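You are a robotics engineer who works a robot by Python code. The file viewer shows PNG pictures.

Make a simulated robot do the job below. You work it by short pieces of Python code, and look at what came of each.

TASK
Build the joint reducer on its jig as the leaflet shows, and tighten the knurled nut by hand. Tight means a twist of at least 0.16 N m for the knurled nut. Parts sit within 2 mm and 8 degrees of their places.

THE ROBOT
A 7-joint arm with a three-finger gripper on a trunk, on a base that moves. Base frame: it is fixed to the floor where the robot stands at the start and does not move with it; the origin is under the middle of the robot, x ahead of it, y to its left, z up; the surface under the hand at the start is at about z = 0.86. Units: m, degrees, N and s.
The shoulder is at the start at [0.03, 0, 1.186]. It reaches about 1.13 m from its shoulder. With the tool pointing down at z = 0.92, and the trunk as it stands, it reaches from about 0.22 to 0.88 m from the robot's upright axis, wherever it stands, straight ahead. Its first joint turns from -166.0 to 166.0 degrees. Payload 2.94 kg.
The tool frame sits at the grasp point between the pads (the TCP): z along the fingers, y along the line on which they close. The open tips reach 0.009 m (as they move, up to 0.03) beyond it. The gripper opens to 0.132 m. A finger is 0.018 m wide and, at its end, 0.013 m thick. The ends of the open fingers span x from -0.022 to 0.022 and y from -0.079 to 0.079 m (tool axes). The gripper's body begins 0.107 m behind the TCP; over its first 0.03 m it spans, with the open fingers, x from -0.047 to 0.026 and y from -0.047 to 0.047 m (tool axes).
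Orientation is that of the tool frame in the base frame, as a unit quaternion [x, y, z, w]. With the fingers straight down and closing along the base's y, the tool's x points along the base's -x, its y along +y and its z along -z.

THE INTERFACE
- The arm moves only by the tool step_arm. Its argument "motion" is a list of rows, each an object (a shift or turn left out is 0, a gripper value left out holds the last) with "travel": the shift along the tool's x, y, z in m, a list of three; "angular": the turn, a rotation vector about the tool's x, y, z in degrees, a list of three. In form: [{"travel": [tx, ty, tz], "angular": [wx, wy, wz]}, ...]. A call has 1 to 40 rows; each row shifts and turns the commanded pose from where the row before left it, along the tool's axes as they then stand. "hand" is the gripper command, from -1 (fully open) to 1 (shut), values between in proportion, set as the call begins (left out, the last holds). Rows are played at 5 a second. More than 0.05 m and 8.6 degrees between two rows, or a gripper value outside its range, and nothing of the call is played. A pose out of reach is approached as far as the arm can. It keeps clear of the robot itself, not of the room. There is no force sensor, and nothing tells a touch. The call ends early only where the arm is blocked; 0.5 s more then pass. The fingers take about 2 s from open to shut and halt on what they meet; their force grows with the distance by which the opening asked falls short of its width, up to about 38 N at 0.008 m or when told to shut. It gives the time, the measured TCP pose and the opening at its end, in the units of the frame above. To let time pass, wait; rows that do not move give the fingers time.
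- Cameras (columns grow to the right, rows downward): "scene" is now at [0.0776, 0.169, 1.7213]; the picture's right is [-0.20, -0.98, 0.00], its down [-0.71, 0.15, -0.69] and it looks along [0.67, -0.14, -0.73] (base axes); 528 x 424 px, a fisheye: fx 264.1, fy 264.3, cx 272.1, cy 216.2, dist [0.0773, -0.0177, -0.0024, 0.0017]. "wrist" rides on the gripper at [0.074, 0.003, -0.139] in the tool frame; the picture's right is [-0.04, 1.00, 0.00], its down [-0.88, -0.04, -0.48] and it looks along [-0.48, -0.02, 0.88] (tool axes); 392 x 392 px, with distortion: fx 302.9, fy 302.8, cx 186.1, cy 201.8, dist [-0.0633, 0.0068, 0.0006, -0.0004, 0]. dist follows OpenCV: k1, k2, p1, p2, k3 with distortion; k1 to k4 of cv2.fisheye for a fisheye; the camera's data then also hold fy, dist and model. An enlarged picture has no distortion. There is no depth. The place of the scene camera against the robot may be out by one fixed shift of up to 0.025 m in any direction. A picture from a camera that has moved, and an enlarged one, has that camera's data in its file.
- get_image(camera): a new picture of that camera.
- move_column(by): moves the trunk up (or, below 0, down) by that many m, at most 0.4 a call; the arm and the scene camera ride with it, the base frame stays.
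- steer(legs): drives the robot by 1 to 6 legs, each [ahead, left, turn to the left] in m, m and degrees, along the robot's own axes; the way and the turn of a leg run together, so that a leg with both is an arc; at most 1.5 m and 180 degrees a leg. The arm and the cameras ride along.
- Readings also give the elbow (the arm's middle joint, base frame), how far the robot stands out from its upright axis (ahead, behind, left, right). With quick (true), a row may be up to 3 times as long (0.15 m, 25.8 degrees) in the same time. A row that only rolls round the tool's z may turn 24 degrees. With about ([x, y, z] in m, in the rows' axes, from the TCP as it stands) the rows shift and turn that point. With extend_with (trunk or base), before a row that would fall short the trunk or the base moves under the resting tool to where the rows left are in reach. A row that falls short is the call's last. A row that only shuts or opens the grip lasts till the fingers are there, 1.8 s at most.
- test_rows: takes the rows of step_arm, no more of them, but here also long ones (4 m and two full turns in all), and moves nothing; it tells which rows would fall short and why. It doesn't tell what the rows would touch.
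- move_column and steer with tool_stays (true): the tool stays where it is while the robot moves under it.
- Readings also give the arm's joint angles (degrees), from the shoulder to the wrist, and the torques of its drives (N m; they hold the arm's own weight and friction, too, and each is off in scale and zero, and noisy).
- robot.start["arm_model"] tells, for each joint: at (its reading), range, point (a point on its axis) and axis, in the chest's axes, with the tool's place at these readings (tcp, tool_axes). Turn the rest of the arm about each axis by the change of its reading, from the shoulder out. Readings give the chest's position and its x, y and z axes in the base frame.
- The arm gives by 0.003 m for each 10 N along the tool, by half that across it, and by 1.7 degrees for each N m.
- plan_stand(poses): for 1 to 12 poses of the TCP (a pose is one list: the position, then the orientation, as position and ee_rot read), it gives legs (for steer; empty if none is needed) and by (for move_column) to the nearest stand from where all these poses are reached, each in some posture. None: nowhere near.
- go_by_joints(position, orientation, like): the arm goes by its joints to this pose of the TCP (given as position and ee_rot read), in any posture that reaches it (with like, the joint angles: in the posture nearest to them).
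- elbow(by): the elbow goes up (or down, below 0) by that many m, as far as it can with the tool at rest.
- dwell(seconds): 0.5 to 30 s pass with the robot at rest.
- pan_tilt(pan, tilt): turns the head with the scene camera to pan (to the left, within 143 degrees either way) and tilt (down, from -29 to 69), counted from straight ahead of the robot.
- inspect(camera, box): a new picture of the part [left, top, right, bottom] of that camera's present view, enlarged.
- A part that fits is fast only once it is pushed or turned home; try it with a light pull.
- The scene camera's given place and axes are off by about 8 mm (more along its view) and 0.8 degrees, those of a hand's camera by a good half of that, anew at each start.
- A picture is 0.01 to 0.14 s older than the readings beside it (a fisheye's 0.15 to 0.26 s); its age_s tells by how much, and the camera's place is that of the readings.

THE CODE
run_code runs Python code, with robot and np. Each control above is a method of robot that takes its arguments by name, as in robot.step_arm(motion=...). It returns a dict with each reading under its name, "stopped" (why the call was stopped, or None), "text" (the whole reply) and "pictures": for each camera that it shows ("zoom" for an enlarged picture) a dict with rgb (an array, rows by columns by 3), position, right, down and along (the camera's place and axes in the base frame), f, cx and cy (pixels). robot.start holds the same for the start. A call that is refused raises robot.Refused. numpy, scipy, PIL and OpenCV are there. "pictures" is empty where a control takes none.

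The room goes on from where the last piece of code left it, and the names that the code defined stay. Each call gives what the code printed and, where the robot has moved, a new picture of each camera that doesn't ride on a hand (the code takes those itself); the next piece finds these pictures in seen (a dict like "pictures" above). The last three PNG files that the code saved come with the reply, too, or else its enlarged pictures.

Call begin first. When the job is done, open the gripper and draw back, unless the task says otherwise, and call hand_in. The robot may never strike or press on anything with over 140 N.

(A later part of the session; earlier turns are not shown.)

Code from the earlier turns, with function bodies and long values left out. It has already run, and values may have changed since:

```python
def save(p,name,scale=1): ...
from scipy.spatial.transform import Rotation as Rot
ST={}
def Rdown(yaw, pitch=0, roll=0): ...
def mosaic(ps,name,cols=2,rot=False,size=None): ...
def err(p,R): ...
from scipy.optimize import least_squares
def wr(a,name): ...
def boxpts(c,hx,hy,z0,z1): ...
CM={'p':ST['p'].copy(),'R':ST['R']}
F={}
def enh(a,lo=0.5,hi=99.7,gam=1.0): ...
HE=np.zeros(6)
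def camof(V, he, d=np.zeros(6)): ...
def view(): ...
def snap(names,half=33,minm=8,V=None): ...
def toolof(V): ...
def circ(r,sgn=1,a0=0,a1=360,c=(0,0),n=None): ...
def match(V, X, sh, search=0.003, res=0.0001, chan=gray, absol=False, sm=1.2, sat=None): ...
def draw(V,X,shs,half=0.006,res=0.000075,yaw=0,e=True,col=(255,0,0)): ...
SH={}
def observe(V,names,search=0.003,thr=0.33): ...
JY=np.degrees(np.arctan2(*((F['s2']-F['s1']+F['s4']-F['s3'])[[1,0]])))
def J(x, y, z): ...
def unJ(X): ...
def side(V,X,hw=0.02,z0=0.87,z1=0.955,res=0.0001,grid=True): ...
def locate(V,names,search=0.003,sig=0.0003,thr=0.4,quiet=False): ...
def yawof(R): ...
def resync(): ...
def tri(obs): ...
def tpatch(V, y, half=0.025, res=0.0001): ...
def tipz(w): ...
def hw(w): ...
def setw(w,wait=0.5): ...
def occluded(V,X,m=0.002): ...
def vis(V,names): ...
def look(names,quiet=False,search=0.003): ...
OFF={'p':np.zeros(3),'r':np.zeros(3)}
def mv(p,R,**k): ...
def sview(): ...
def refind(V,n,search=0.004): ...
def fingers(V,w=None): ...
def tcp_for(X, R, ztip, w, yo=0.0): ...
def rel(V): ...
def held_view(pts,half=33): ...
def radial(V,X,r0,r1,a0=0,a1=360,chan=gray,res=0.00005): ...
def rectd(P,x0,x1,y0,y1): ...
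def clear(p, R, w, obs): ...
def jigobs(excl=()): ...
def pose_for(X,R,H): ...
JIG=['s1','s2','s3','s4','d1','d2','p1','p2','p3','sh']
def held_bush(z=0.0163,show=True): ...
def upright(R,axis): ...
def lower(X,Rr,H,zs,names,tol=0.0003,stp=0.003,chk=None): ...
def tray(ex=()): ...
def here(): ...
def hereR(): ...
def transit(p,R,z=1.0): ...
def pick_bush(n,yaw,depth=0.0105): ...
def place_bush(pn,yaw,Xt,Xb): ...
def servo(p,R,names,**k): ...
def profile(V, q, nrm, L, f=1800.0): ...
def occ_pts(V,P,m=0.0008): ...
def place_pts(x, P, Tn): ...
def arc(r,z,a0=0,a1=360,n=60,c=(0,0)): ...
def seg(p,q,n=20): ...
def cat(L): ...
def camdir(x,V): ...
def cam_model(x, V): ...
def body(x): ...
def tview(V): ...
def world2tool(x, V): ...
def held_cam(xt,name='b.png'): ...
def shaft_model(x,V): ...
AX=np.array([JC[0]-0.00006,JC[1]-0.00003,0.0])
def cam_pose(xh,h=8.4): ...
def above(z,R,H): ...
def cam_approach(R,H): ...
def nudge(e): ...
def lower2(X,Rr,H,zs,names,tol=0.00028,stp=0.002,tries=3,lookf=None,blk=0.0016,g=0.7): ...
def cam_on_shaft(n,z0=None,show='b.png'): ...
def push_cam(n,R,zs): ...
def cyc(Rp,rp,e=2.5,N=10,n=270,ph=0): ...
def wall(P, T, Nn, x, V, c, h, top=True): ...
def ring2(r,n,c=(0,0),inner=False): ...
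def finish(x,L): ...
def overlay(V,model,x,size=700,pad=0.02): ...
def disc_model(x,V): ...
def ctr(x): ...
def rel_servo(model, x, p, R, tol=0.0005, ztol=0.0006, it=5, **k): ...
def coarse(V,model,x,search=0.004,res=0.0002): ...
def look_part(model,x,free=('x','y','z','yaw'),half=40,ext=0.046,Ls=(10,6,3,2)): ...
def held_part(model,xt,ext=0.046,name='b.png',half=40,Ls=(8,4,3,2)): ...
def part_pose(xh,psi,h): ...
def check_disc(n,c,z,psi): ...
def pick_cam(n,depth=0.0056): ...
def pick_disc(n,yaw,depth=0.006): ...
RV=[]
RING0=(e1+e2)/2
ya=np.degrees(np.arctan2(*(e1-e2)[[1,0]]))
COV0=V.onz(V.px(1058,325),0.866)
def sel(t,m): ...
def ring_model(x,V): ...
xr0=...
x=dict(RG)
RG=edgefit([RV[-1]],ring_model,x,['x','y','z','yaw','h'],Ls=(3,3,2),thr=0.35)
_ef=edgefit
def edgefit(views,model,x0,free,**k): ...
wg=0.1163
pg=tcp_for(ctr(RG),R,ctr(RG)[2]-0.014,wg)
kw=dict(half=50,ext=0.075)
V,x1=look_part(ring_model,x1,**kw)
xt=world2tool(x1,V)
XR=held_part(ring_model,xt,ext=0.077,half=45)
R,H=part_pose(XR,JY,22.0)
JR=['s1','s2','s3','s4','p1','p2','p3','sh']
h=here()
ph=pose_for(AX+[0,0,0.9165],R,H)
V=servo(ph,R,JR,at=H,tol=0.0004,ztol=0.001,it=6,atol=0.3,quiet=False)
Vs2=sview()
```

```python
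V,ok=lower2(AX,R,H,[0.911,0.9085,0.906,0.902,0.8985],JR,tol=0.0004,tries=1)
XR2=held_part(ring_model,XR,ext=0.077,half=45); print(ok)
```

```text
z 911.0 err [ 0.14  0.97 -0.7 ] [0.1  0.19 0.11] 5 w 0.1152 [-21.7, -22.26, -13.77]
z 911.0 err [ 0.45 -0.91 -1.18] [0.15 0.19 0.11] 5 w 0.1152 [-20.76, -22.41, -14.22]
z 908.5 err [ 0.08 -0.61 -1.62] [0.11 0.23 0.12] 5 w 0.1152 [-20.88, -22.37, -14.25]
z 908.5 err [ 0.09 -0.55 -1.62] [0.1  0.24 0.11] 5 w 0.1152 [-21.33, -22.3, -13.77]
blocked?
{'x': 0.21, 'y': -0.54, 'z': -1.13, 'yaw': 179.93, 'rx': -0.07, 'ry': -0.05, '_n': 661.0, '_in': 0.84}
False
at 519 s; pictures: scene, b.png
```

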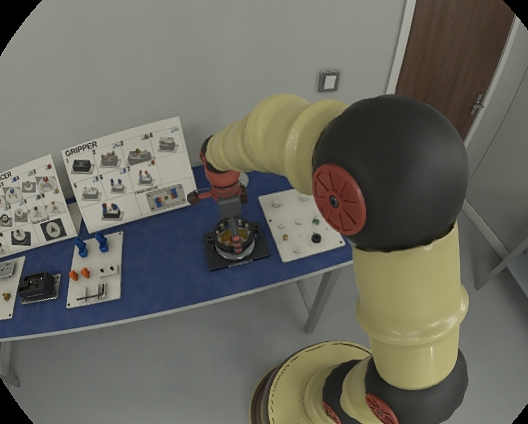

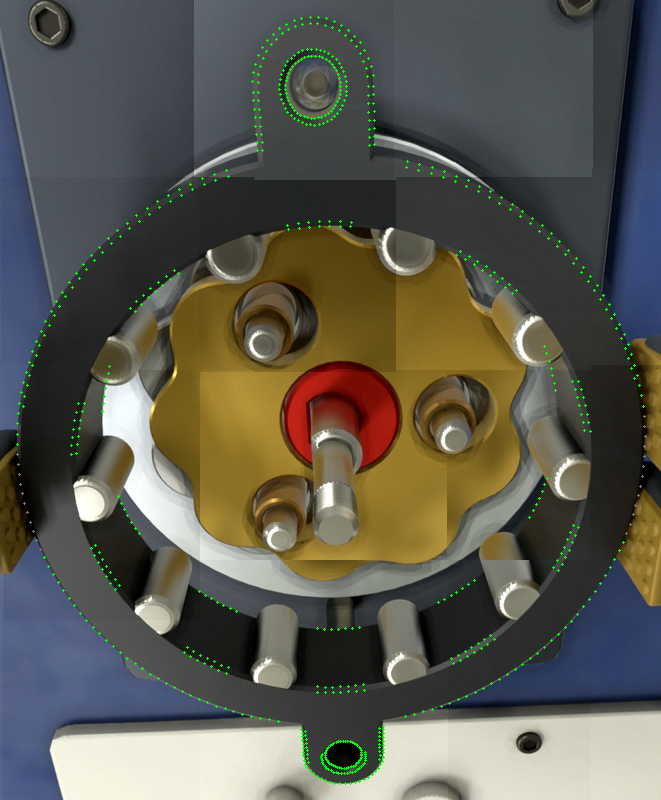

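```python
nudge(np.array([0,0,-0.001]))
V,ok=lower2(AX,R,H,[0.906,0.902,0.8985],JR,tol=0.0004,tries=1,blk=0.002)
XR2=held_part(ring_model,XR,ext=0.077,half=45); print(ok)
```

```text
z 906.0 err [ 0.17 -0.16 -0.73] [0.15 0.21 0.03] 5 w 0.1152 [-21.41, -21.87, -13.03]
z 902.0 err [-0.09 -0.33 -0.35] [0.13 0.09 0.02] 5 w 0.1152 [-20.87, -21.84, -13.2]
z 898.5 err [-0.08 -0.3  -0.2 ] [0.14 0.12 0.01] 6 w 0.1152 [-21.4, -21.7, -12.85]
{'x': 0.03, 'y': -0.53, 'z': -1.13, 'yaw': 179.94, 'rx': -0.08, 'ry': -0.82, '_n': 648.0, '_in': 0.84}
True
at 523 s; pictures: scene, b.png
```

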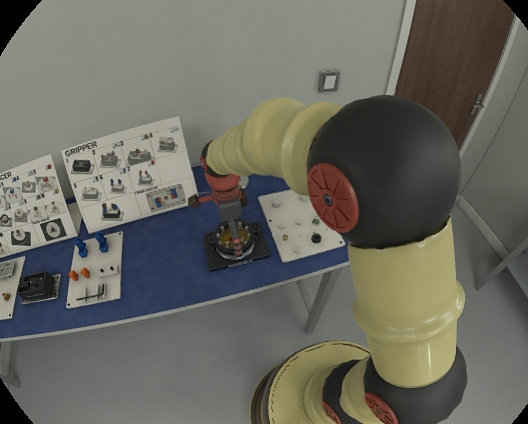

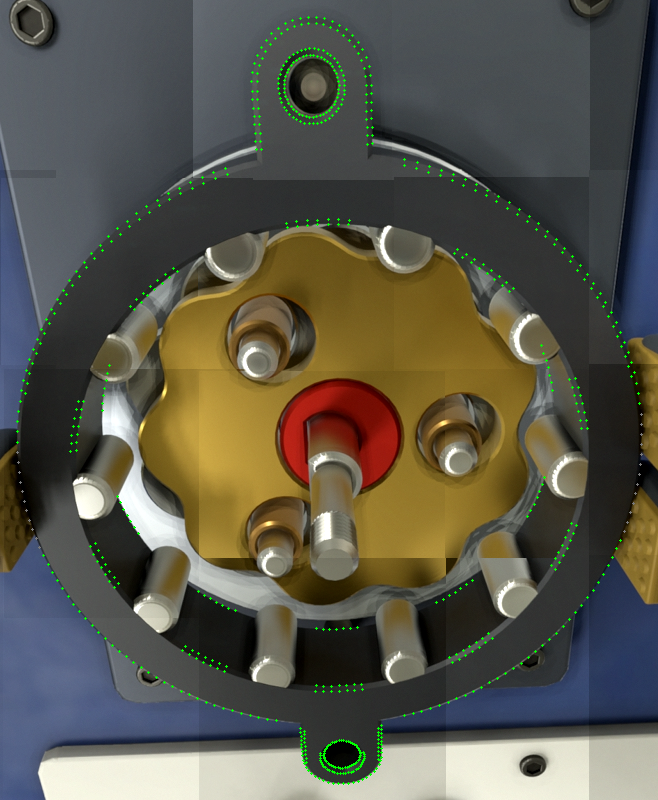

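```python
R,H=part_pose(XR2,JY,22.0)
mv(pose_for(AX+[0,0,0.8985],R,H),R,extra=2)
for zs in ([0.8985,0.896,0.893],[0.890,0.8875,0.885]):
    V,ok=lower2(AX,R,H,zs,JR,tol=0.0004,tries=1,blk=0.002)
    XR3=held_part(ring_model,XR2,ext=0.077,half=45); print(ok)
    if not ok or abs(XR3['ry']-XR2['ry'])>0.5: break
```

```text
z 898.5 err [-0.01 -0.29 -0.38] [ 0.29 -0.16 -0.02] 7 w 0.1152 [-21.41, -21.37, -12.21]
z 896.0 err [ 0.08  0.21 -0.15] [ 0.1  -0.17 -0.01] 7 w 0.1152 [-21.43, -22.33, -14.15]
z 893.0 err [ 0.08  0.28 -0.84] [ 0.1  -0.14 -0.01] 7 w 0.1152 [-21.08, -22.78, -14.6]
{'x': 0.06, 'y': -0.55, 'z': -1.15, 'yaw': 179.95, 'rx': -0.1, 'ry': -0.63, '_n': 649.0, '_in': 0.85}
True
z 890.0 err [0.08 0.29 0.18] [ 0.03 -0.16 -0.01] 6 w 0.1152 [-21.29, -22.53, -14.8]
z 887.5 err [-0.13  0.09 -0.11] [ 0.17 -0.23  0.  ] 7 w 0.1152 [-21.93, -22.43, -13.33]
z 885.0 err [ 0.05  0.29 -0.13] [ 0.06 -0.2  -0.01] 7 w 0.1152 [-21.21, -22.97, -14.57]
{'x': 0.04, 'y': -0.55, 'z': -1.2, 'yaw': 179.94, 'rx': -0.09, 'ry': -0.72, '_n': 642.0, '_in': 0.85}
True
at 529 s; pictures: scene, b.png
```

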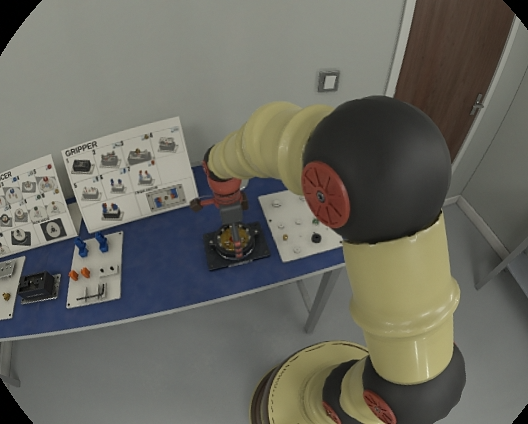

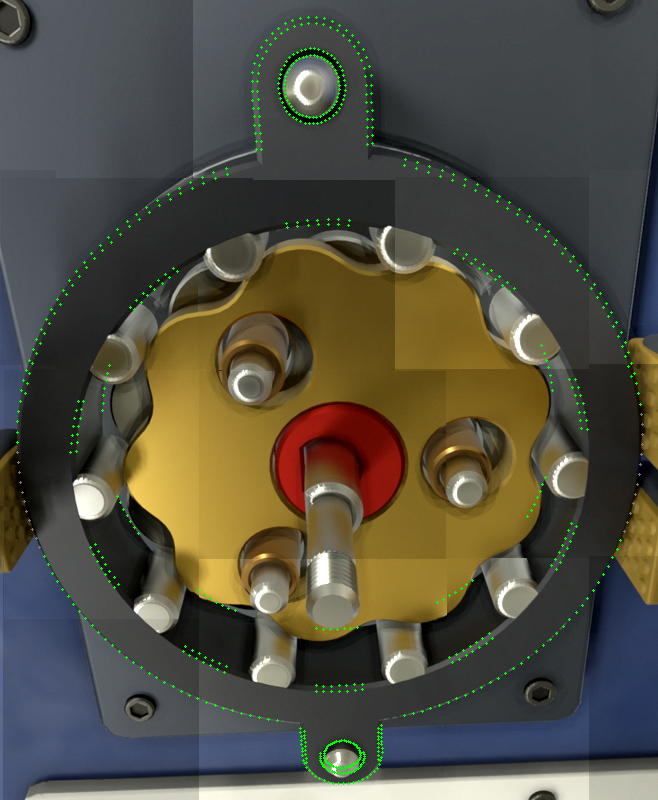

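```python
V,ok=lower2(AX,R,H,[0.8825,0.8808],JR,tol=0.0004,tries=0,blk=0.002)
print(setw(0.130)); h=here(); mv([h[0],h[1],0.975],R,stp=0.012,extra=2)
V=look(JIG); V.cover(boxpts(AX,0.078,0.06,0.885,0.903),half=45)
x=dict(RG); x.update(x=AX[0]*1000,y=AX[1]*1000,z=902.4,yaw=JY,rx=0,ry=0)
x=edgefit([V],ring_model,x,['x','y','z','yaw'],Ls=(10,6,4)); x=edgefit([V],ring_model,x,['x','y','z','yaw','rx','ry'],Ls=(4,3,2)); print(unJ(ctr(x)),x['yaw']-JY)
wr(overlay(V,ring_model,x,900),'b.png')
Vs2=sview(); Vs2.at(AX+[0,0,0.90],44); save(Vs2.tiles[0],'a.png',1.5)
```

```text
z 882.5 err [ 0.07  0.28 -0.51] [ 0.03 -0.19 -0.  ] 6 w 0.1152 [-21.31, -23.13, -15.12]
z 880.8 err [ 0.06  0.29 -0.6 ] [ 0.02 -0.17  0.  ] 7 w 0.1152 [-21.79, -22.84, -14.44]
0.13
locate {'s1': (0.55, 0.03), 's2': (0.56, 0.04), 's3': (0.53, 0.05), 's4': (0.58, 0.03), 'p1': (0.4, 0.03), 'p2': (0.47, 0.08), 'p3': (0.43, 0.05), 'sh': (0.5, 0.06)} [-1.   0.3  0.2] [0.03 0.03 0.1 ]
{'x': 678.26, 'y': 46.2, 'z': 903.25, 'yaw': -6.38, '_n': 701.0, '_in': 0.84}
{'x': 678.26, 'y': 46.2, 'z': 903.23, 'yaw': -6.38, 'rx': -0.0, 'ry': 0.06, '_n': 663.0, '_in': 0.9}
[ -0.03667426  -0.31363902 903.23499941] 0.0012667601249329863
at 534 s; pictures: scene, b.png, a.png
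```

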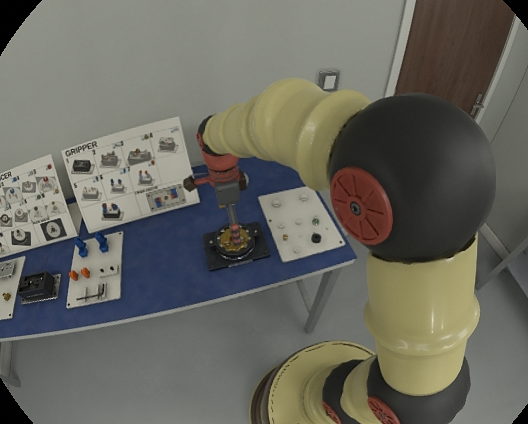

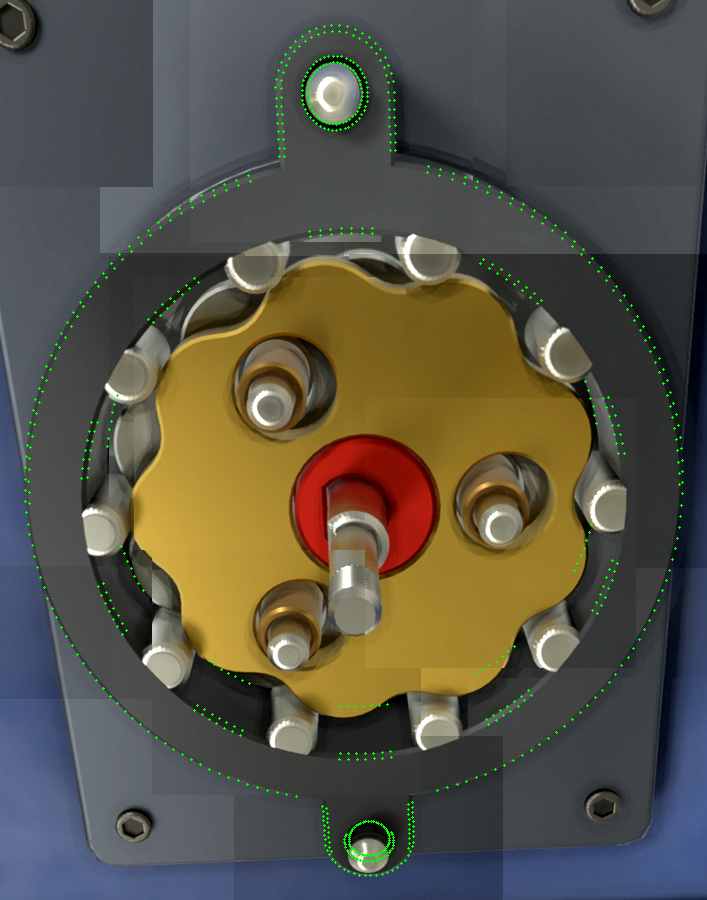

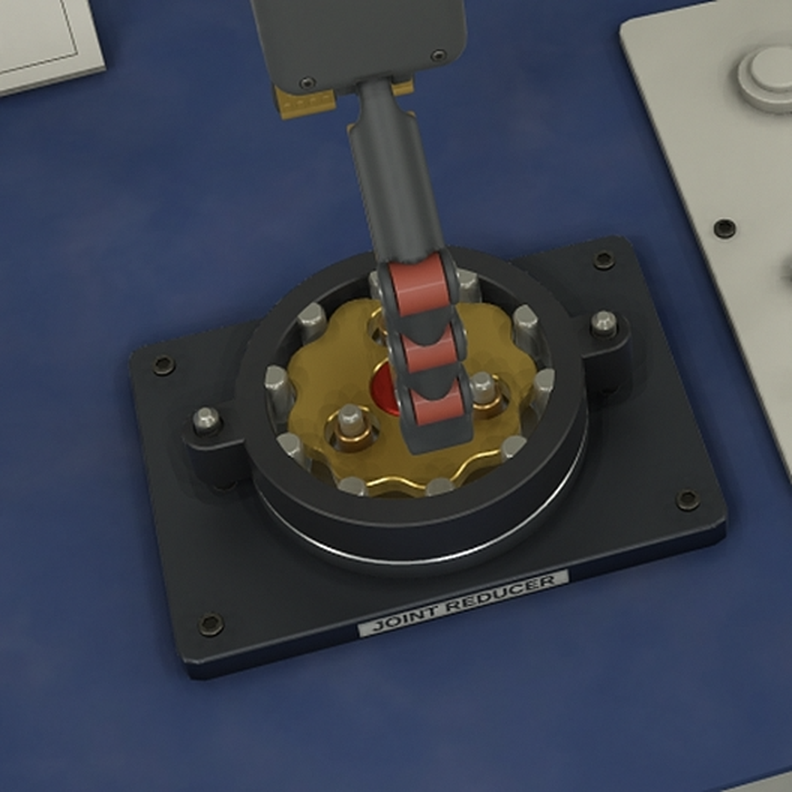

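```python
CVS=[]
setw(0.11)
for yaw in (-96,-20,-140):
    R=Rdown(yaw); p=np.r_[COV0[:2],0.955]
    if yaw==-96: transit(p,R,z=1.0)
    mv(p,R,extra=2)
    V=view(); V.p,V.Rt=toolof(V); V.cover(boxpts(COV0,0.06,0.06,0.858,0.87),half=45); V.at(COV0+[0,0,0.012]); CVS.append(V); print(len(V.tiles),ST['r']['joint angles'])
wr(enh(CVS[0].img(size=1100)),'a.png')
mosaic([draw(V,np.r_[COV0[:2],0.866],[],0.062,0.00018) for V in CVS[:2]],'b.png',2)
mosaic([side(V,COV0,0.035,0.82,0.93,0.00015) for V in CVS],'c.png',3)
```

```text
10 [-5.1, 41.4, 11.4, 49.2, 0.1, 77.5, 5.2]
10 [-5.2, 42.0, 11.0, 48.7, -0.3, 78.1, -70.9]
10 [-5.2, 41.8, 11.1, 48.9, 0.1, 77.7, 49.5]
at 547 s; pictures: scene, a.png, b.png, c.png
```

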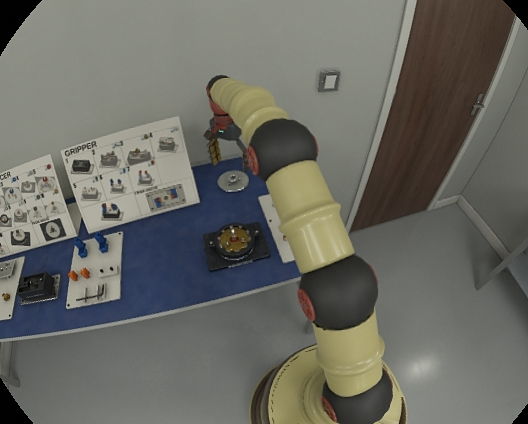

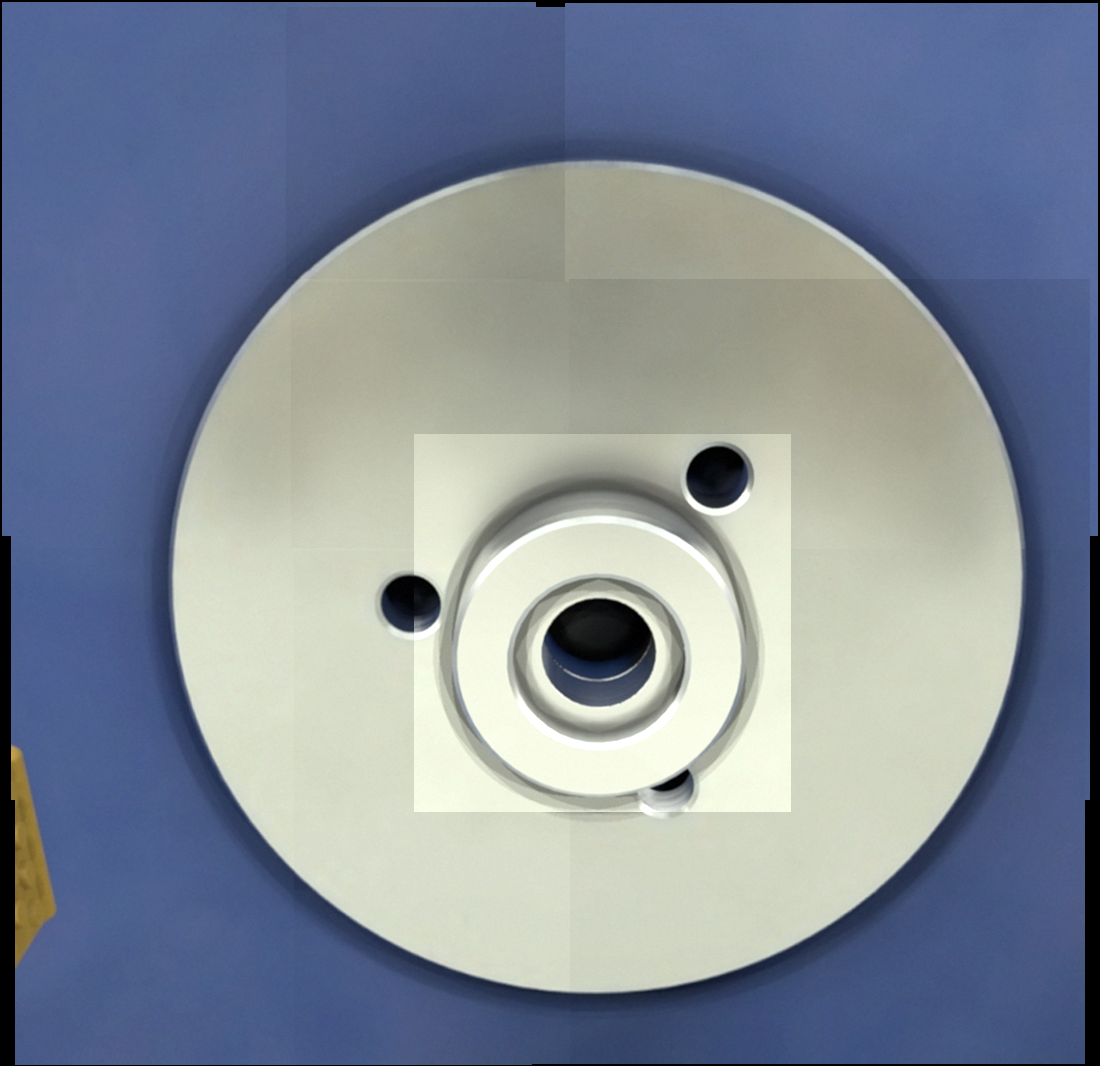

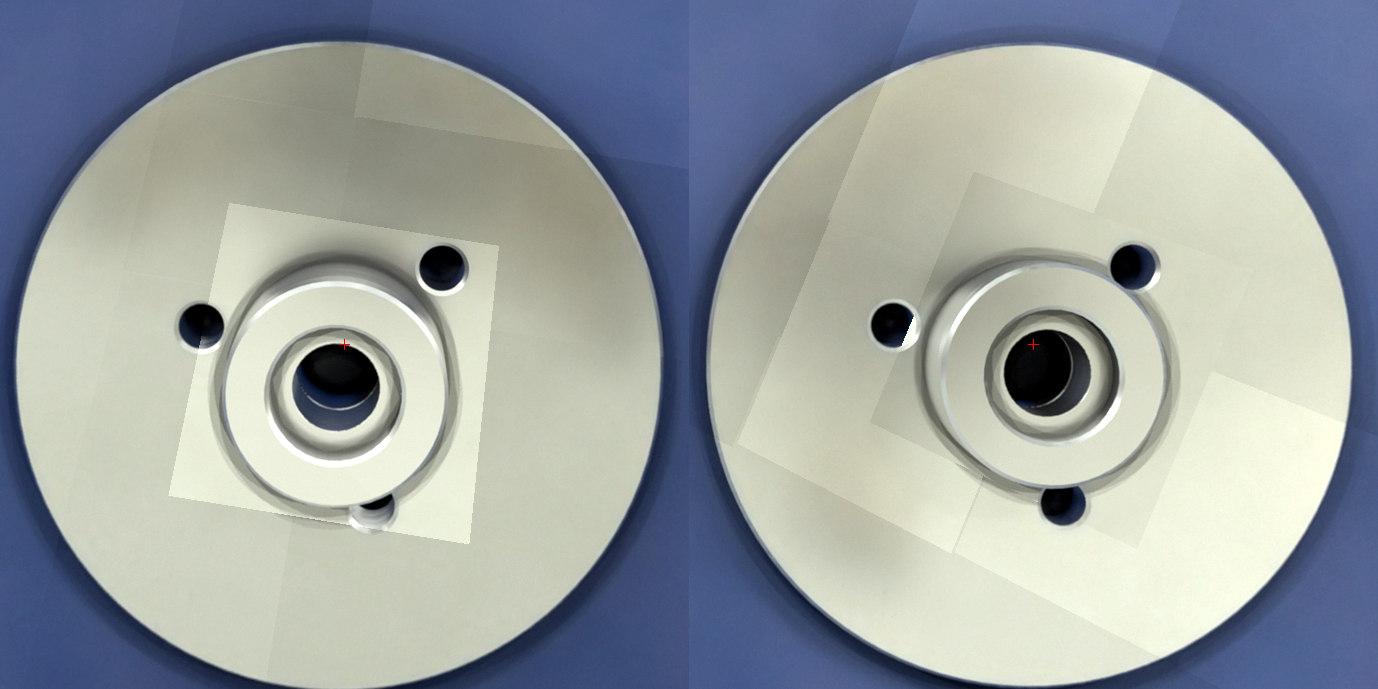

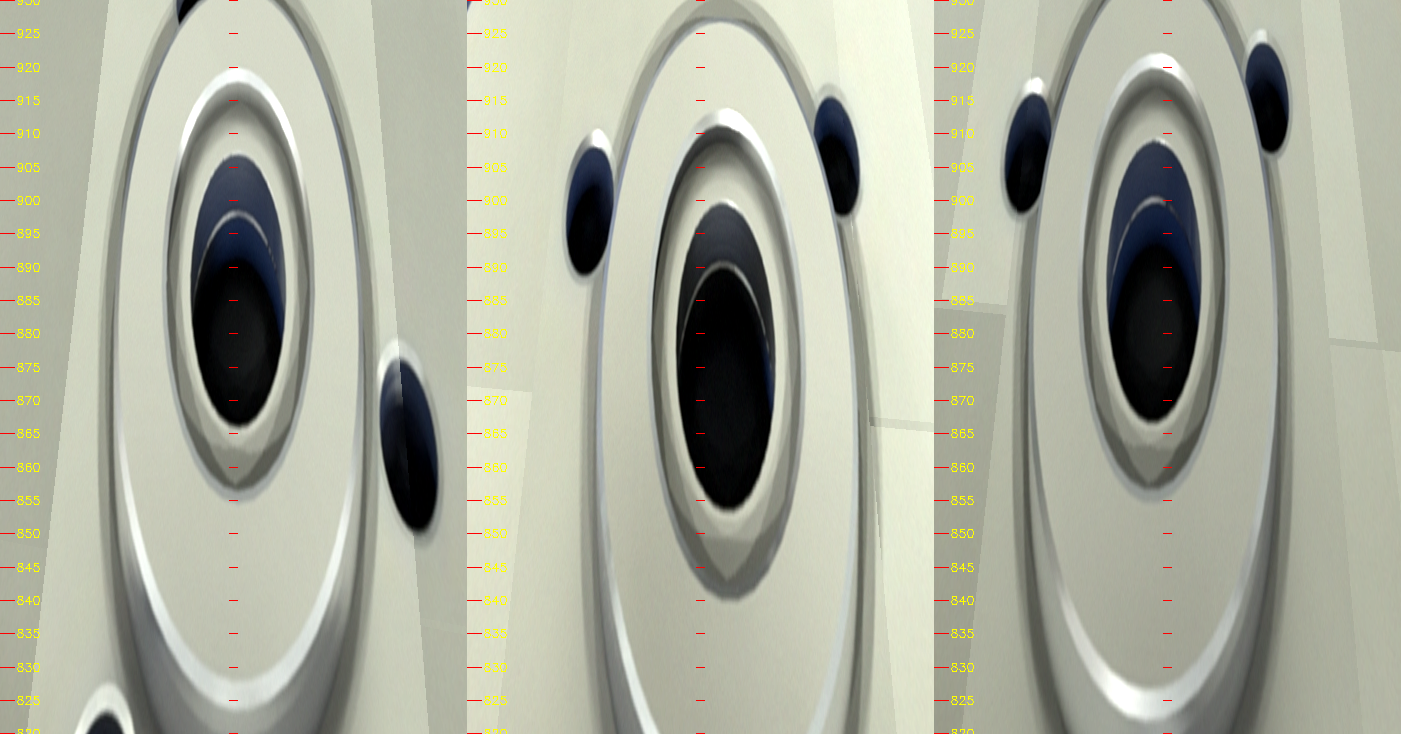

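```python
def up(L,dz): return [(P+[0,0,dz],T,m) for P,T,m in L]
def cover_model(x,V):
    c=x['c']; L=wall(*ring2(x['Ro'],160),x,V,c,x['h'])
    Cc=Rot.from_euler('z',x['yaw'],degrees=True).inv().apply(V.C*1000-[x['x'],x['y'],x['z']])
    for k in range(3):
        for P,T,m in wall(*ring2(x['rh'],40,x['Rh']*np.array([np.cos(k*2*np.pi/3),np.sin(k*2*np.pi/3)]),True),x,V,x['ch'],x['h'])[:2]:
            Q=P[:,:2]+(Cc[:2]-P[:,:2])*x['hh']/Cc[2]; L.append((P,T,m&(np.linalg.norm(Q,axis=1)>x['Rb']+0.7)))
    L+=up(wall(*ring2(x['Rb'],70),x,V,x['cb'],x['hh'])[:2],x['hh'])
    L+=up(wall(*ring2(x['rp'],50,inner=True),x,V,x['cb'],x['hh'])[:2],x['hh'])
    P,T,N=ring2(x['rb'],40); z=np.zeros((40,1)); L.append((np.c_[P,z+x['hh']-x['dp']],np.c_[T,z],np.ones(40,bool)))
    return finish(x,L)
x0=dict(x=594.8,y=-232.3,z=866,yaw=43.6,rx=0,ry=0,c=0.8,h=7,Ro=58.2,rh=4.1,Rh=25.55,ch=0.8,hh=14.5,Rb=19.1,cb=0.8,rp=11.15,rb=7.4,dp=4.5)
V=CVS[0]; x=edgefit([V],cover_model,coarse(V,cover_model,x0,0.002),['x','y','z','yaw','hh'],Ls=(10,6,4))
SP=['c','rh','ch','hh','Rb','cb','rp','rb','dp','Rh']
x=edgefit([V],cover_model,x,['x','y','z','yaw']+SP,Ls=(6,4,3,2)); CO=x
for V in CVS[1:]:
    y=edgefit([V],cover_model,coarse(V,cover_model,x,0.003),['x','y','z','yaw'],Ls=(8,4)); edgefit([V],cover_model,y,['x','y','z','yaw']+SP,Ls=(4,3,2))
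wr(overlay(CVS[0],cover_model,x,1400),'a.png')
```

```text
{'x': 594.76, 'y': -231.98, 'z': 867.71, 'yaw': 43.53, 'hh': 14.44, '_n': 678.0, '_in': 0.8}
{'x': 594.75, 'y': -231.99, 'z': 867.97, 'yaw': 43.55, 'c': 0.75, 'rh': 4.05, 'ch': 0.76, 'hh': 14.11, 'Rb': 19.05, 'cb': 0.72, 'rp': 11.17, 'rb': 7.44, 'dp': 4.07, 'Rh': 25.56, '_n': 640.0, '_in': 0.89}
{'x': 595.11, 'y': -232.16, 'z': 866.71, 'yaw': 43.62, '_n': 674.0, '_in': 0.83}
{'x': 595.11, 'y': -232.16, 'z': 866.81, 'yaw': 43.62, 'c': 0.75, 'rh': 4.03, 'ch': 0.77, 'hh': 14.06, 'Rb': 19.06, 'cb': 0.73, 'rp': 11.17, 'rb': 7.45, 'dp': 4.07, 'Rh': 25.56, '_n': 619.0, '_in': 0.91}
{'x': 594.18, 'y': -232.52, 'z': 868.52, 'yaw': 43.74, '_n': 672.0, '_in': 0.89}
{'x': 594.19, 'y': -232.51, 'z': 868.67, 'yaw': 43.73, 'c': 0.75, 'rh': 4.04, 'ch': 0.76, 'hh': 13.97, 'Rb': 19.04, 'cb': 0.72, 'rp': 11.17, 'rb': 7.44, 'dp': 4.02, 'Rh': 25.55, '_n': 631.0, '_in': 0.9}
at 547 s; pictures: a.png
```

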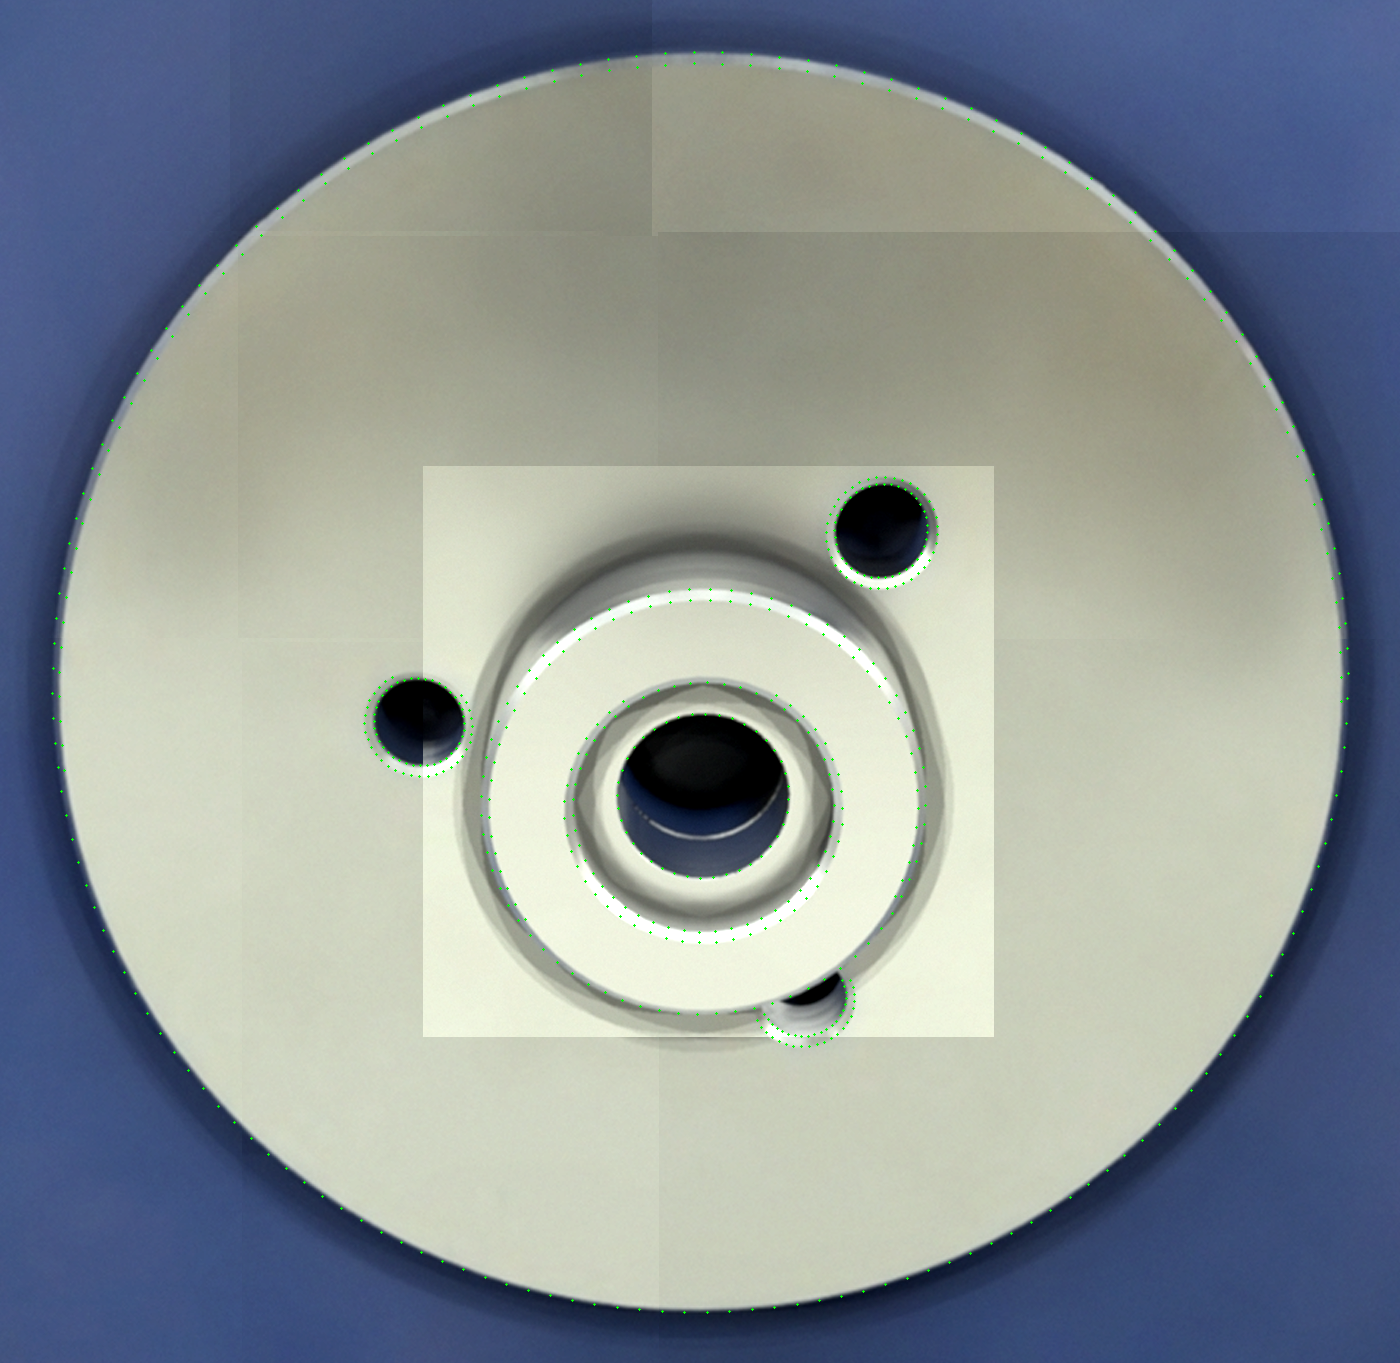

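```python
CO['h']=8.0
R=Rdown(CO['yaw']+120-180); wg=0.0377
pg=tcp_for(ctr(CO),R,ctr(CO)[2]+0.004,wg,yo=0.0002); ph=pg+[0,0,0.02]; print(pg)
kw=dict(half=45,ext=0.06)
mv(np.r_[ph[:2],0.955],R); setw(0.054); mv(ph,R,stp=0.015,extra=2); rel_servo(cover_model,CO,ph,R,tol=0.001,ztol=0.001,it=3,**kw)
mv(pg,R,stp=0.006,extra=2); V,x1=rel_servo(cover_model,CO,pg,R,tol=0.0006,ztol=0.0008,it=4,**kw)
setw(wg+0.004); print('w',setw(wg-0.008))
V,x1=look_part(cover_model,x1,**kw); xt=world2tool(x1,V); print({k:round(xt[k],2) for k in('x','y','z','yaw')})
mv(pg+[0,0,0.010],R,stp=0.004); mv(pg+[0,0,0.06],R,stp=0.015,extra=2); print('w',ST['w'])
XV=held_part(cover_model,xt,ext=0.06,half=40)
```

```text
[ 0.59483922 -0.23170113  0.90036685]
{'x': 595.38, 'y': -232.79, 'z': 868.44, 'yaw': 43.66, '_n': 578.0, '_in': 0.96}
rel [ 0.89 -1.46 -1.23] [ 0.06 -0.22  0.18]
{'x': 594.34, 'y': -232.93, 'z': 867.66, 'yaw': 43.57, '_n': 584.0, '_in': 0.93}
rel [0.02 0.52 0.03] [-0.01 -0.24  0.17]
{'x': 595.38, 'y': -233.43, 'z': 866.68, 'yaw': 43.77, '_n': 550.0, '_in': 0.97}
rel [-0.17 -0.14 -0.13] [ 0.02 -0.26  0.17]
w 0.0371
{'x': 595.43, 'y': -232.87, 'z': 868.6, 'yaw': 43.66, '_n': 447.0, '_in': 0.96}
{'x': np.float64(0.27), 'y': np.float64(-0.59), 'z': np.float64(-32.94), 'yaw': np.float64(60.19)}
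w 0.0371
{'x': 0.28, 'y': -0.58, 'z': -32.92, 'yaw': 60.19, 'rx': 0.05, 'ry': 0.11, '_n': 449.0, '_in': 0.96}
at 561 s; pictures: scene, b.png
```

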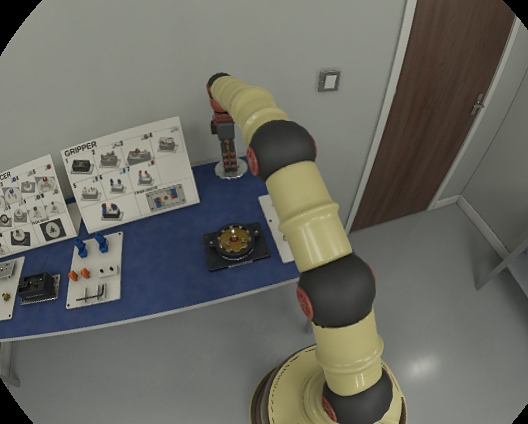

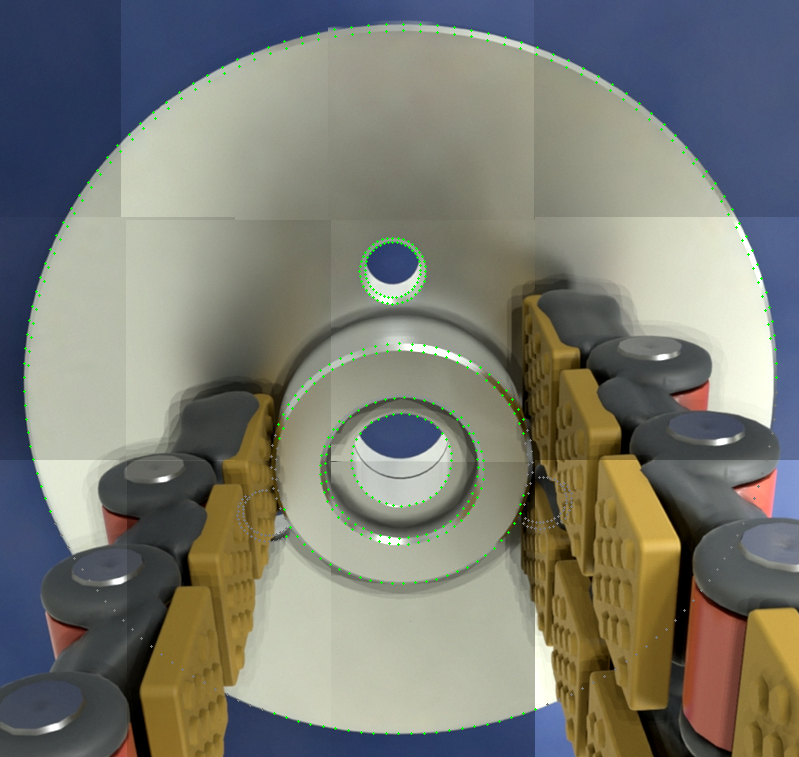

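```python
R,H=part_pose(XV,JY+30,8.0); print(yawof(R),H)
h=here(); mv([h[0],h[1],1.02],hereR(),stp=0.015)
JV=['s1','s2','s3','s4','d1','d2']
ph=pose_for(AX+[0,0,0.958],R,H); mv([ph[0],ph[1],1.02],R,stp=0.025,astep=6,extra=1); mv(ph,R,stp=0.012,extra=2)
V=servo(ph,R,JV,at=H,tol=0.0008,ztol=0.001,it=3,quiet=False)
save(V.base,'c.png',2)
```

```text
-36.56993505981746 [-0.00026619 -0.00057711  0.0409239 ]
locate {'s3': (0.55, 0.01)} [ 0.4  0.8 -0.3] [ 0.06 -0.03  0.  ]
servo [-1.62  0.14 -2.31] [ 0.05 -0.28  0.18] 1
Traceback (most recent call last):
  File "code86", line 6, in <module>
    V=servo(ph,R,JV,at=H,tol=0.0008,ztol=0.001,it=3,quiet=False)
  File "code44", line 5, in servo
    return _servo(p,R,names,**k)
  File "code36", line 10, in servo
    assert np.linalg.norm(e)<maxc and len(V.obs)>=2
           ^^^^^^^^^^^^^^^^^^^^^^^^^^^^^^^^^^^^^^^^
AssertionError
at 566 s; pictures: scene, 3099_zoom.png, 3100_zoom.png, 3101_zoom.png
```

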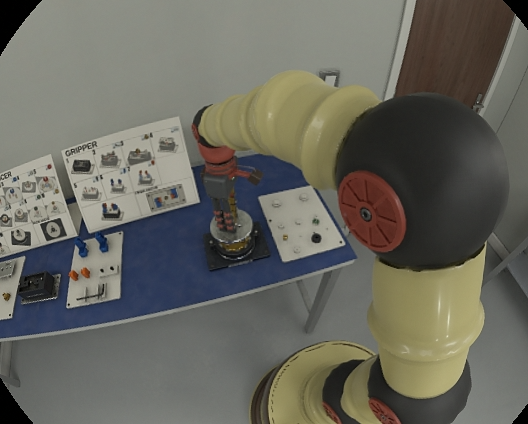

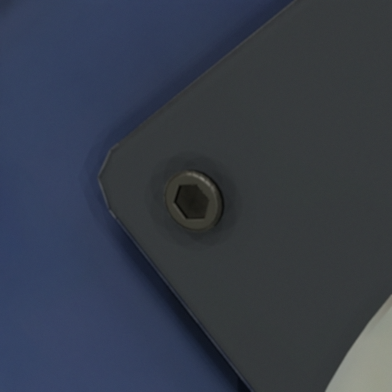

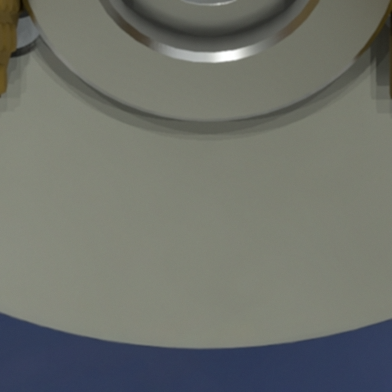

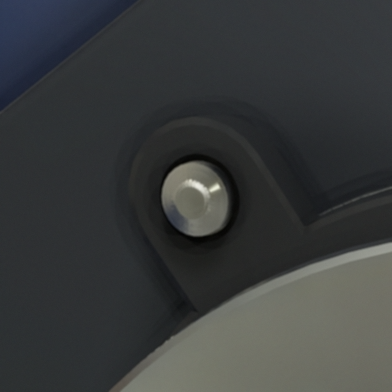

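```python
V=look(JV+['t1','sh'],quiet=False); save(V.base,'c.png',2); print(V.sc,[ (n,V.raw(V.n(F[n]))[0].round()) for n in JV+['t1']])
V.at(F['d1']); V.at(F['sh'])
ims=[draw(V,F['d1'],[],0.007,0.00004),draw(V,F['sh'],[],0.007,0.00004)]
X,s=match(V,F['d1'],circ(0.0018),0.002,absol=True); print(radial(V,X,0.001,0.005))
mosaic(ims,'a.png',2)
```

```text
locate {'t1': (0.91, 0.01)} [ 0.6  0.7 -0.4] [ 0.06 -0.05 -0.  ]
{'s3': 0.19, 's4': 0.11, 'd1': 0.38, 't1': 0.91, 'sh': 0.3} [('s1', array([188.,  -3.])), ('s2', array([280., 164.])), ('s3', array([80., 80.])), ('s4', array([184., 217.])), ('d1', array([133.,  58.])), ('d2', array([229., 201.])), ('t1', array([37., 32.]))]
[(np.float64(1.8), 4.68), (np.float64(2.55), 2.98), (np.float64(3.45), 3.18), (np.float64(3.7), 3.13), (np.float64(4.05), 2.99), (np.float64(4.65), 3.0)]
at 566 s; pictures: c.png, a.png
```

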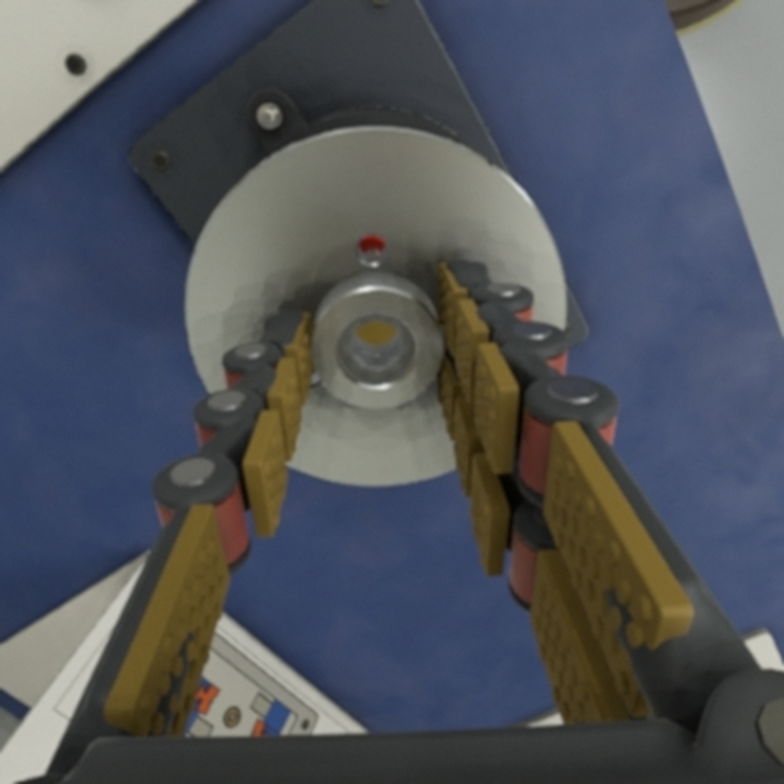

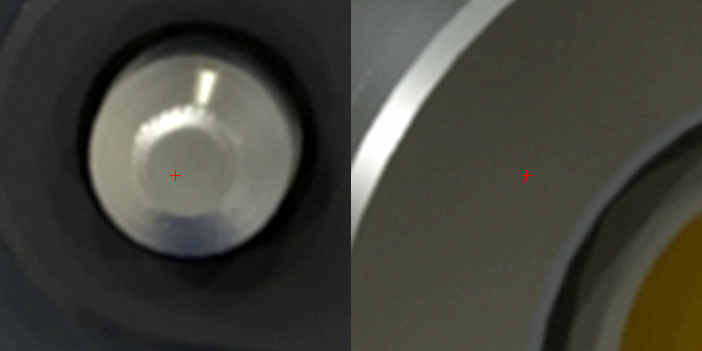

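```python
def look(names,quiet=False,search=0.003,thr=None):
    V=view(); ns=vis(V,names); snap(ns,V=V); locate(V,ns,search=search,quiet=quiet,thr=thr or THR[0]); V.p,V.Rt=toolof(V); return V
THR=[0.33]
JV=['s3','t1','d1']
V=servo(ph,R,JV,at=H,tol=0.0008,ztol=0.001,it=3,quiet=False)
ph=pose_for(AX+[0,0,0.922],R,H); mv(ph,R,stp=0.007,extra=2)
V=servo(ph,R,JV,at=H,tol=0.0006,ztol=0.001,it=3,quiet=False)
ph=pose_for(AX+[0,0,0.9140],R,H); mv(ph,R,stp=0.004,extra=2)
JV=['s3','t1','d1','sh']
V=servo(ph,R,JV,at=H,tol=0.0003,ztol=0.001,it=6,atol=0.4,quiet=False)
V.at(F['p1']); X,s=match(V,F['p1'],search=0.001,**SH['p1']); print((X-F['p1'])*1000,s)
mosaic([draw(V,F['p1'],[SH['p1']['sh']],0.008,0.00004),draw(V,F['sh'],[SH['sh']['sh']],0.008,0.00004)],'a.png',2)
XV2=held_part(cover_model,XV,ext=0.06,half=40)
```

```text
locate {'t1': (0.91, 0.1), 'd1': (0.38, 0.07)} [ 1.2 -4.3 -6.2] [ 0.12 -0.13 -1.89]
servo [-1.3   6.83  3.59] [-0.01 -0.18  2.08] 2
locate {'s3': (0.52, 1.09), 't1': (0.92, 0.06), 'd1': (0.34, 0.86)} [ 1.5 -5.  -1.9] [ 0.45  0.07 -1.39]
servo [-1.32 -0.19 -0.4 ] [-0.29  0.03 -0.01] 3
locate {'s3': (0.52, 1.02), 't1': (0.91, 0.05), 'd1': (0.35, 0.84)} [ 1.7 -5.2 -2.3] [ 0.58  0.05 -1.3 ]
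servo [-0.22 -0.3  -0.35] [-0.32 -0.03 -0.05] 3
locate {'t1': (0.92, 0.08), 'd1': (0.36, 0.06)} [ 2.2 -5.  -4.6] [ 0.15 -0.15 -2.1 ]
servo [ 0.57  3.14 -0.23] [0.37 0.35 0.69] 2
locate {'t1': (0.91, 0.08), 'd1': (0.37, 0.05)} [ 1.3 -4.7 -3.9] [ 0.15 -0.13 -2.14]
servo [-0.19  2.97  0.73] [ 0.93 -0.11  0.24] 2
locate {'t1': (0.92, 0.07), 'd1': (0.36, 0.05)} [ 2.2 -5.  -3.1] [ 0.14 -0.14 -2.  ]
servo [-0.06  2.43  0.04] [0.53 0.16 0.14] 2
locate {'t1': (0.92, 0.07), 'd1': (0.36, 0.06)} [ 2.2 -5.  -3.2] [ 0.14 -0.15 -1.95]
servo [ 0.11  2.07 -0.07] [0.56 0.11 0.09] 2
locate {'s3': (0.63, 0.03), 't1': (0.92, 0.04), 'd1': (0.38, 0.04), 'sh': (0.36, 0.02)} [ 0.1 -0.   0.4] [ 0.05 -0.09  0.03]
servo [ 0.66 -4.43 -7.01] [ 0.78 -0.07 -1.98] 4
Traceback (most recent call last):
  File "code88", line 11, in <module>
    V=servo(ph,R,JV,at=H,tol=0.0003,ztol=0.001,it=6,atol=0.4,quiet=False)
  File "code44", line 5, in servo
    return _servo(p,R,names,**k)
  File "code36", line 10, in servo
    assert np.linalg.norm(e)<maxc and len(V.obs)>=2
           ^^^^^^^^^^^^^^^^^^^^^^^^^^^^^^^^^^^^^^^^
AssertionError
at 573 s; pictures: scene, 3148_zoom.png, 3149_zoom.png, 3150_zoom.png
```

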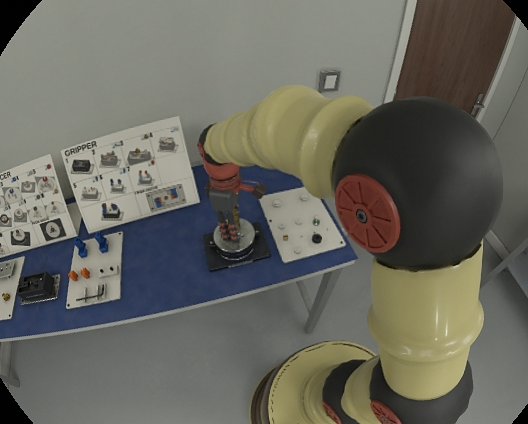

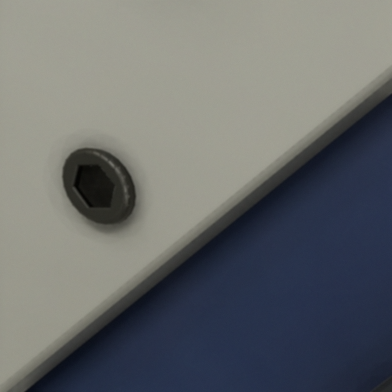

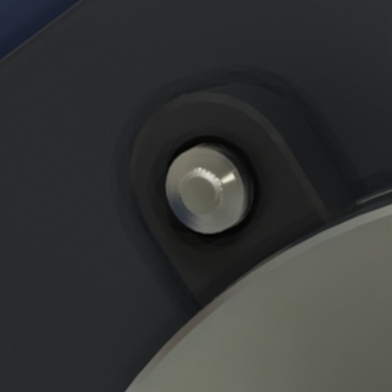

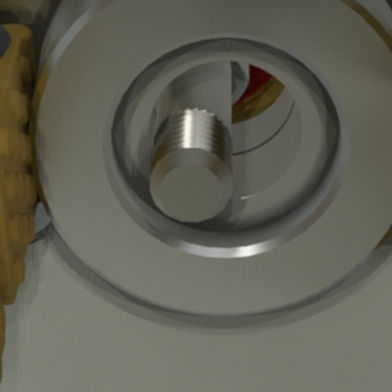

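```python
print(OFF['p']*1000,np.degrees(OFF['r']),err(CM['p'],CM['R']),ST['r']['joint torques'])
OFF['p']=OFF['p']-np.array([-0.00197,0.0144,0.00383]); OFF['r']=OFF['r']-np.radians([1.16,0,2.21])
ph=pose_for(AX+[0,0,0.921],R,H); mv(ph,R,stp=0.004,extra=3)
print(OFF['p']*1000,np.degrees(OFF['r']),err(CM['p'],CM['R']),ST['r']['joint torques'],ST['w'])
def locate(V,names,search=0.003,sig=0.0003,thr=0.4,quiet=False):
    def solve(ns):
        def res(d):
            C,Rm=camof(V,HE,d); c=(np.array([F[n] for n in ns])-C)@Rm
            return np.r_[((c[:,:2]/c[:,2:])-np.array([V.obs[n] for n in ns])).ravel()/sig,d[:3]/0.0008,d[3:]/np.radians(0.1)]
        s=least_squares(res,np.zeros(6),x_scale=0.001); return s.x,2*s.cost
    def best(ns):
        ns=list(ns)
        while ns:
            d,c=solve(ns)
            if c<22+5*len(ns): return ns,d
            if len(ns)==1: return [],np.zeros(6)
            k=min(ns,key=lambda n:solve([m for m in ns if m!=n])[1]+30*V.sc[n]); ns.remove(k)
        return [],np.zeros(6)
    observe(V,names,search,max(thr,0.45)); ns,d=best([n for n in names if n in V.obs])
    V.C,V.R=camof(V,HE,d)
    if ns:
        observe(V,names,0.0007,thr); ns,d=best([n for n in names if n in V.obs])
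    V.obs={n:V.obs[n] for n in ns}; V.d=d; V.C,V.R=camof(V,HE,d)
    if not quiet: print('locate',{n:(V.sc[n],round(float(np.linalg.norm(V.onz(V.obs[n],F[n][2])-F[n])*1000),2)) for n in ns},(V.d[:3]*1000).round(1),np.degrees(V.d[3:]).round(2))
    return V
V=look(JV); e=AX+[0,0,0.921]-V.p-V.Rt.apply(H); print(e*1000,np.degrees((R*V.Rt.inv()).as_rotvec()))
XV2=held_part(cover_model,XV,ext=0.06,half=40)
Vs2=sview(); Vs2.at(AX+[0,0,0.91],44); save(Vs2.tiles[0],'a.png',1.5)
```

```text
[-0.96661242 12.62329596  0.87367221] [0.96300197 0.23377845 2.08026659] (array([-0.21172375,  7.29822128, -5.40350266]), array([1.80081442, 0.13436029, 0.05901762])) [-1.24, -16.25, -12.5, -0.34, 0.59, 6.4, 0.16]
[ 1.00338758 -1.77670404 -2.95632779] [-0.19699803  0.23377845 -0.12973341] (array([-0.14172375, -0.10177872, -2.13350266]), array([-0.30007701, -0.18843697, -0.22697649])) [0.16, -20.26, -21.39, -14.11, -0.1, 0.24, 0.07] 0.0371
locate {'s3': (0.63, 0.02), 't1': (0.92, 0.01), 'd1': (0.41, 0.01)} [ 0.3 -0.2 -0.8] [ 0.02 -0.07  0.06]
[-0.79577218  1.10195575  1.82299288] [ 0.05557418 -0.32614333 -0.00190485]
{'x': 0.9, 'y': -0.82, 'z': -33.25, 'yaw': 59.9, 'rx': -0.59, 'ry': 1.06, '_n': 418.0, '_in': 0.9}
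at 575 s; pictures: scene, b.png, a.png
```

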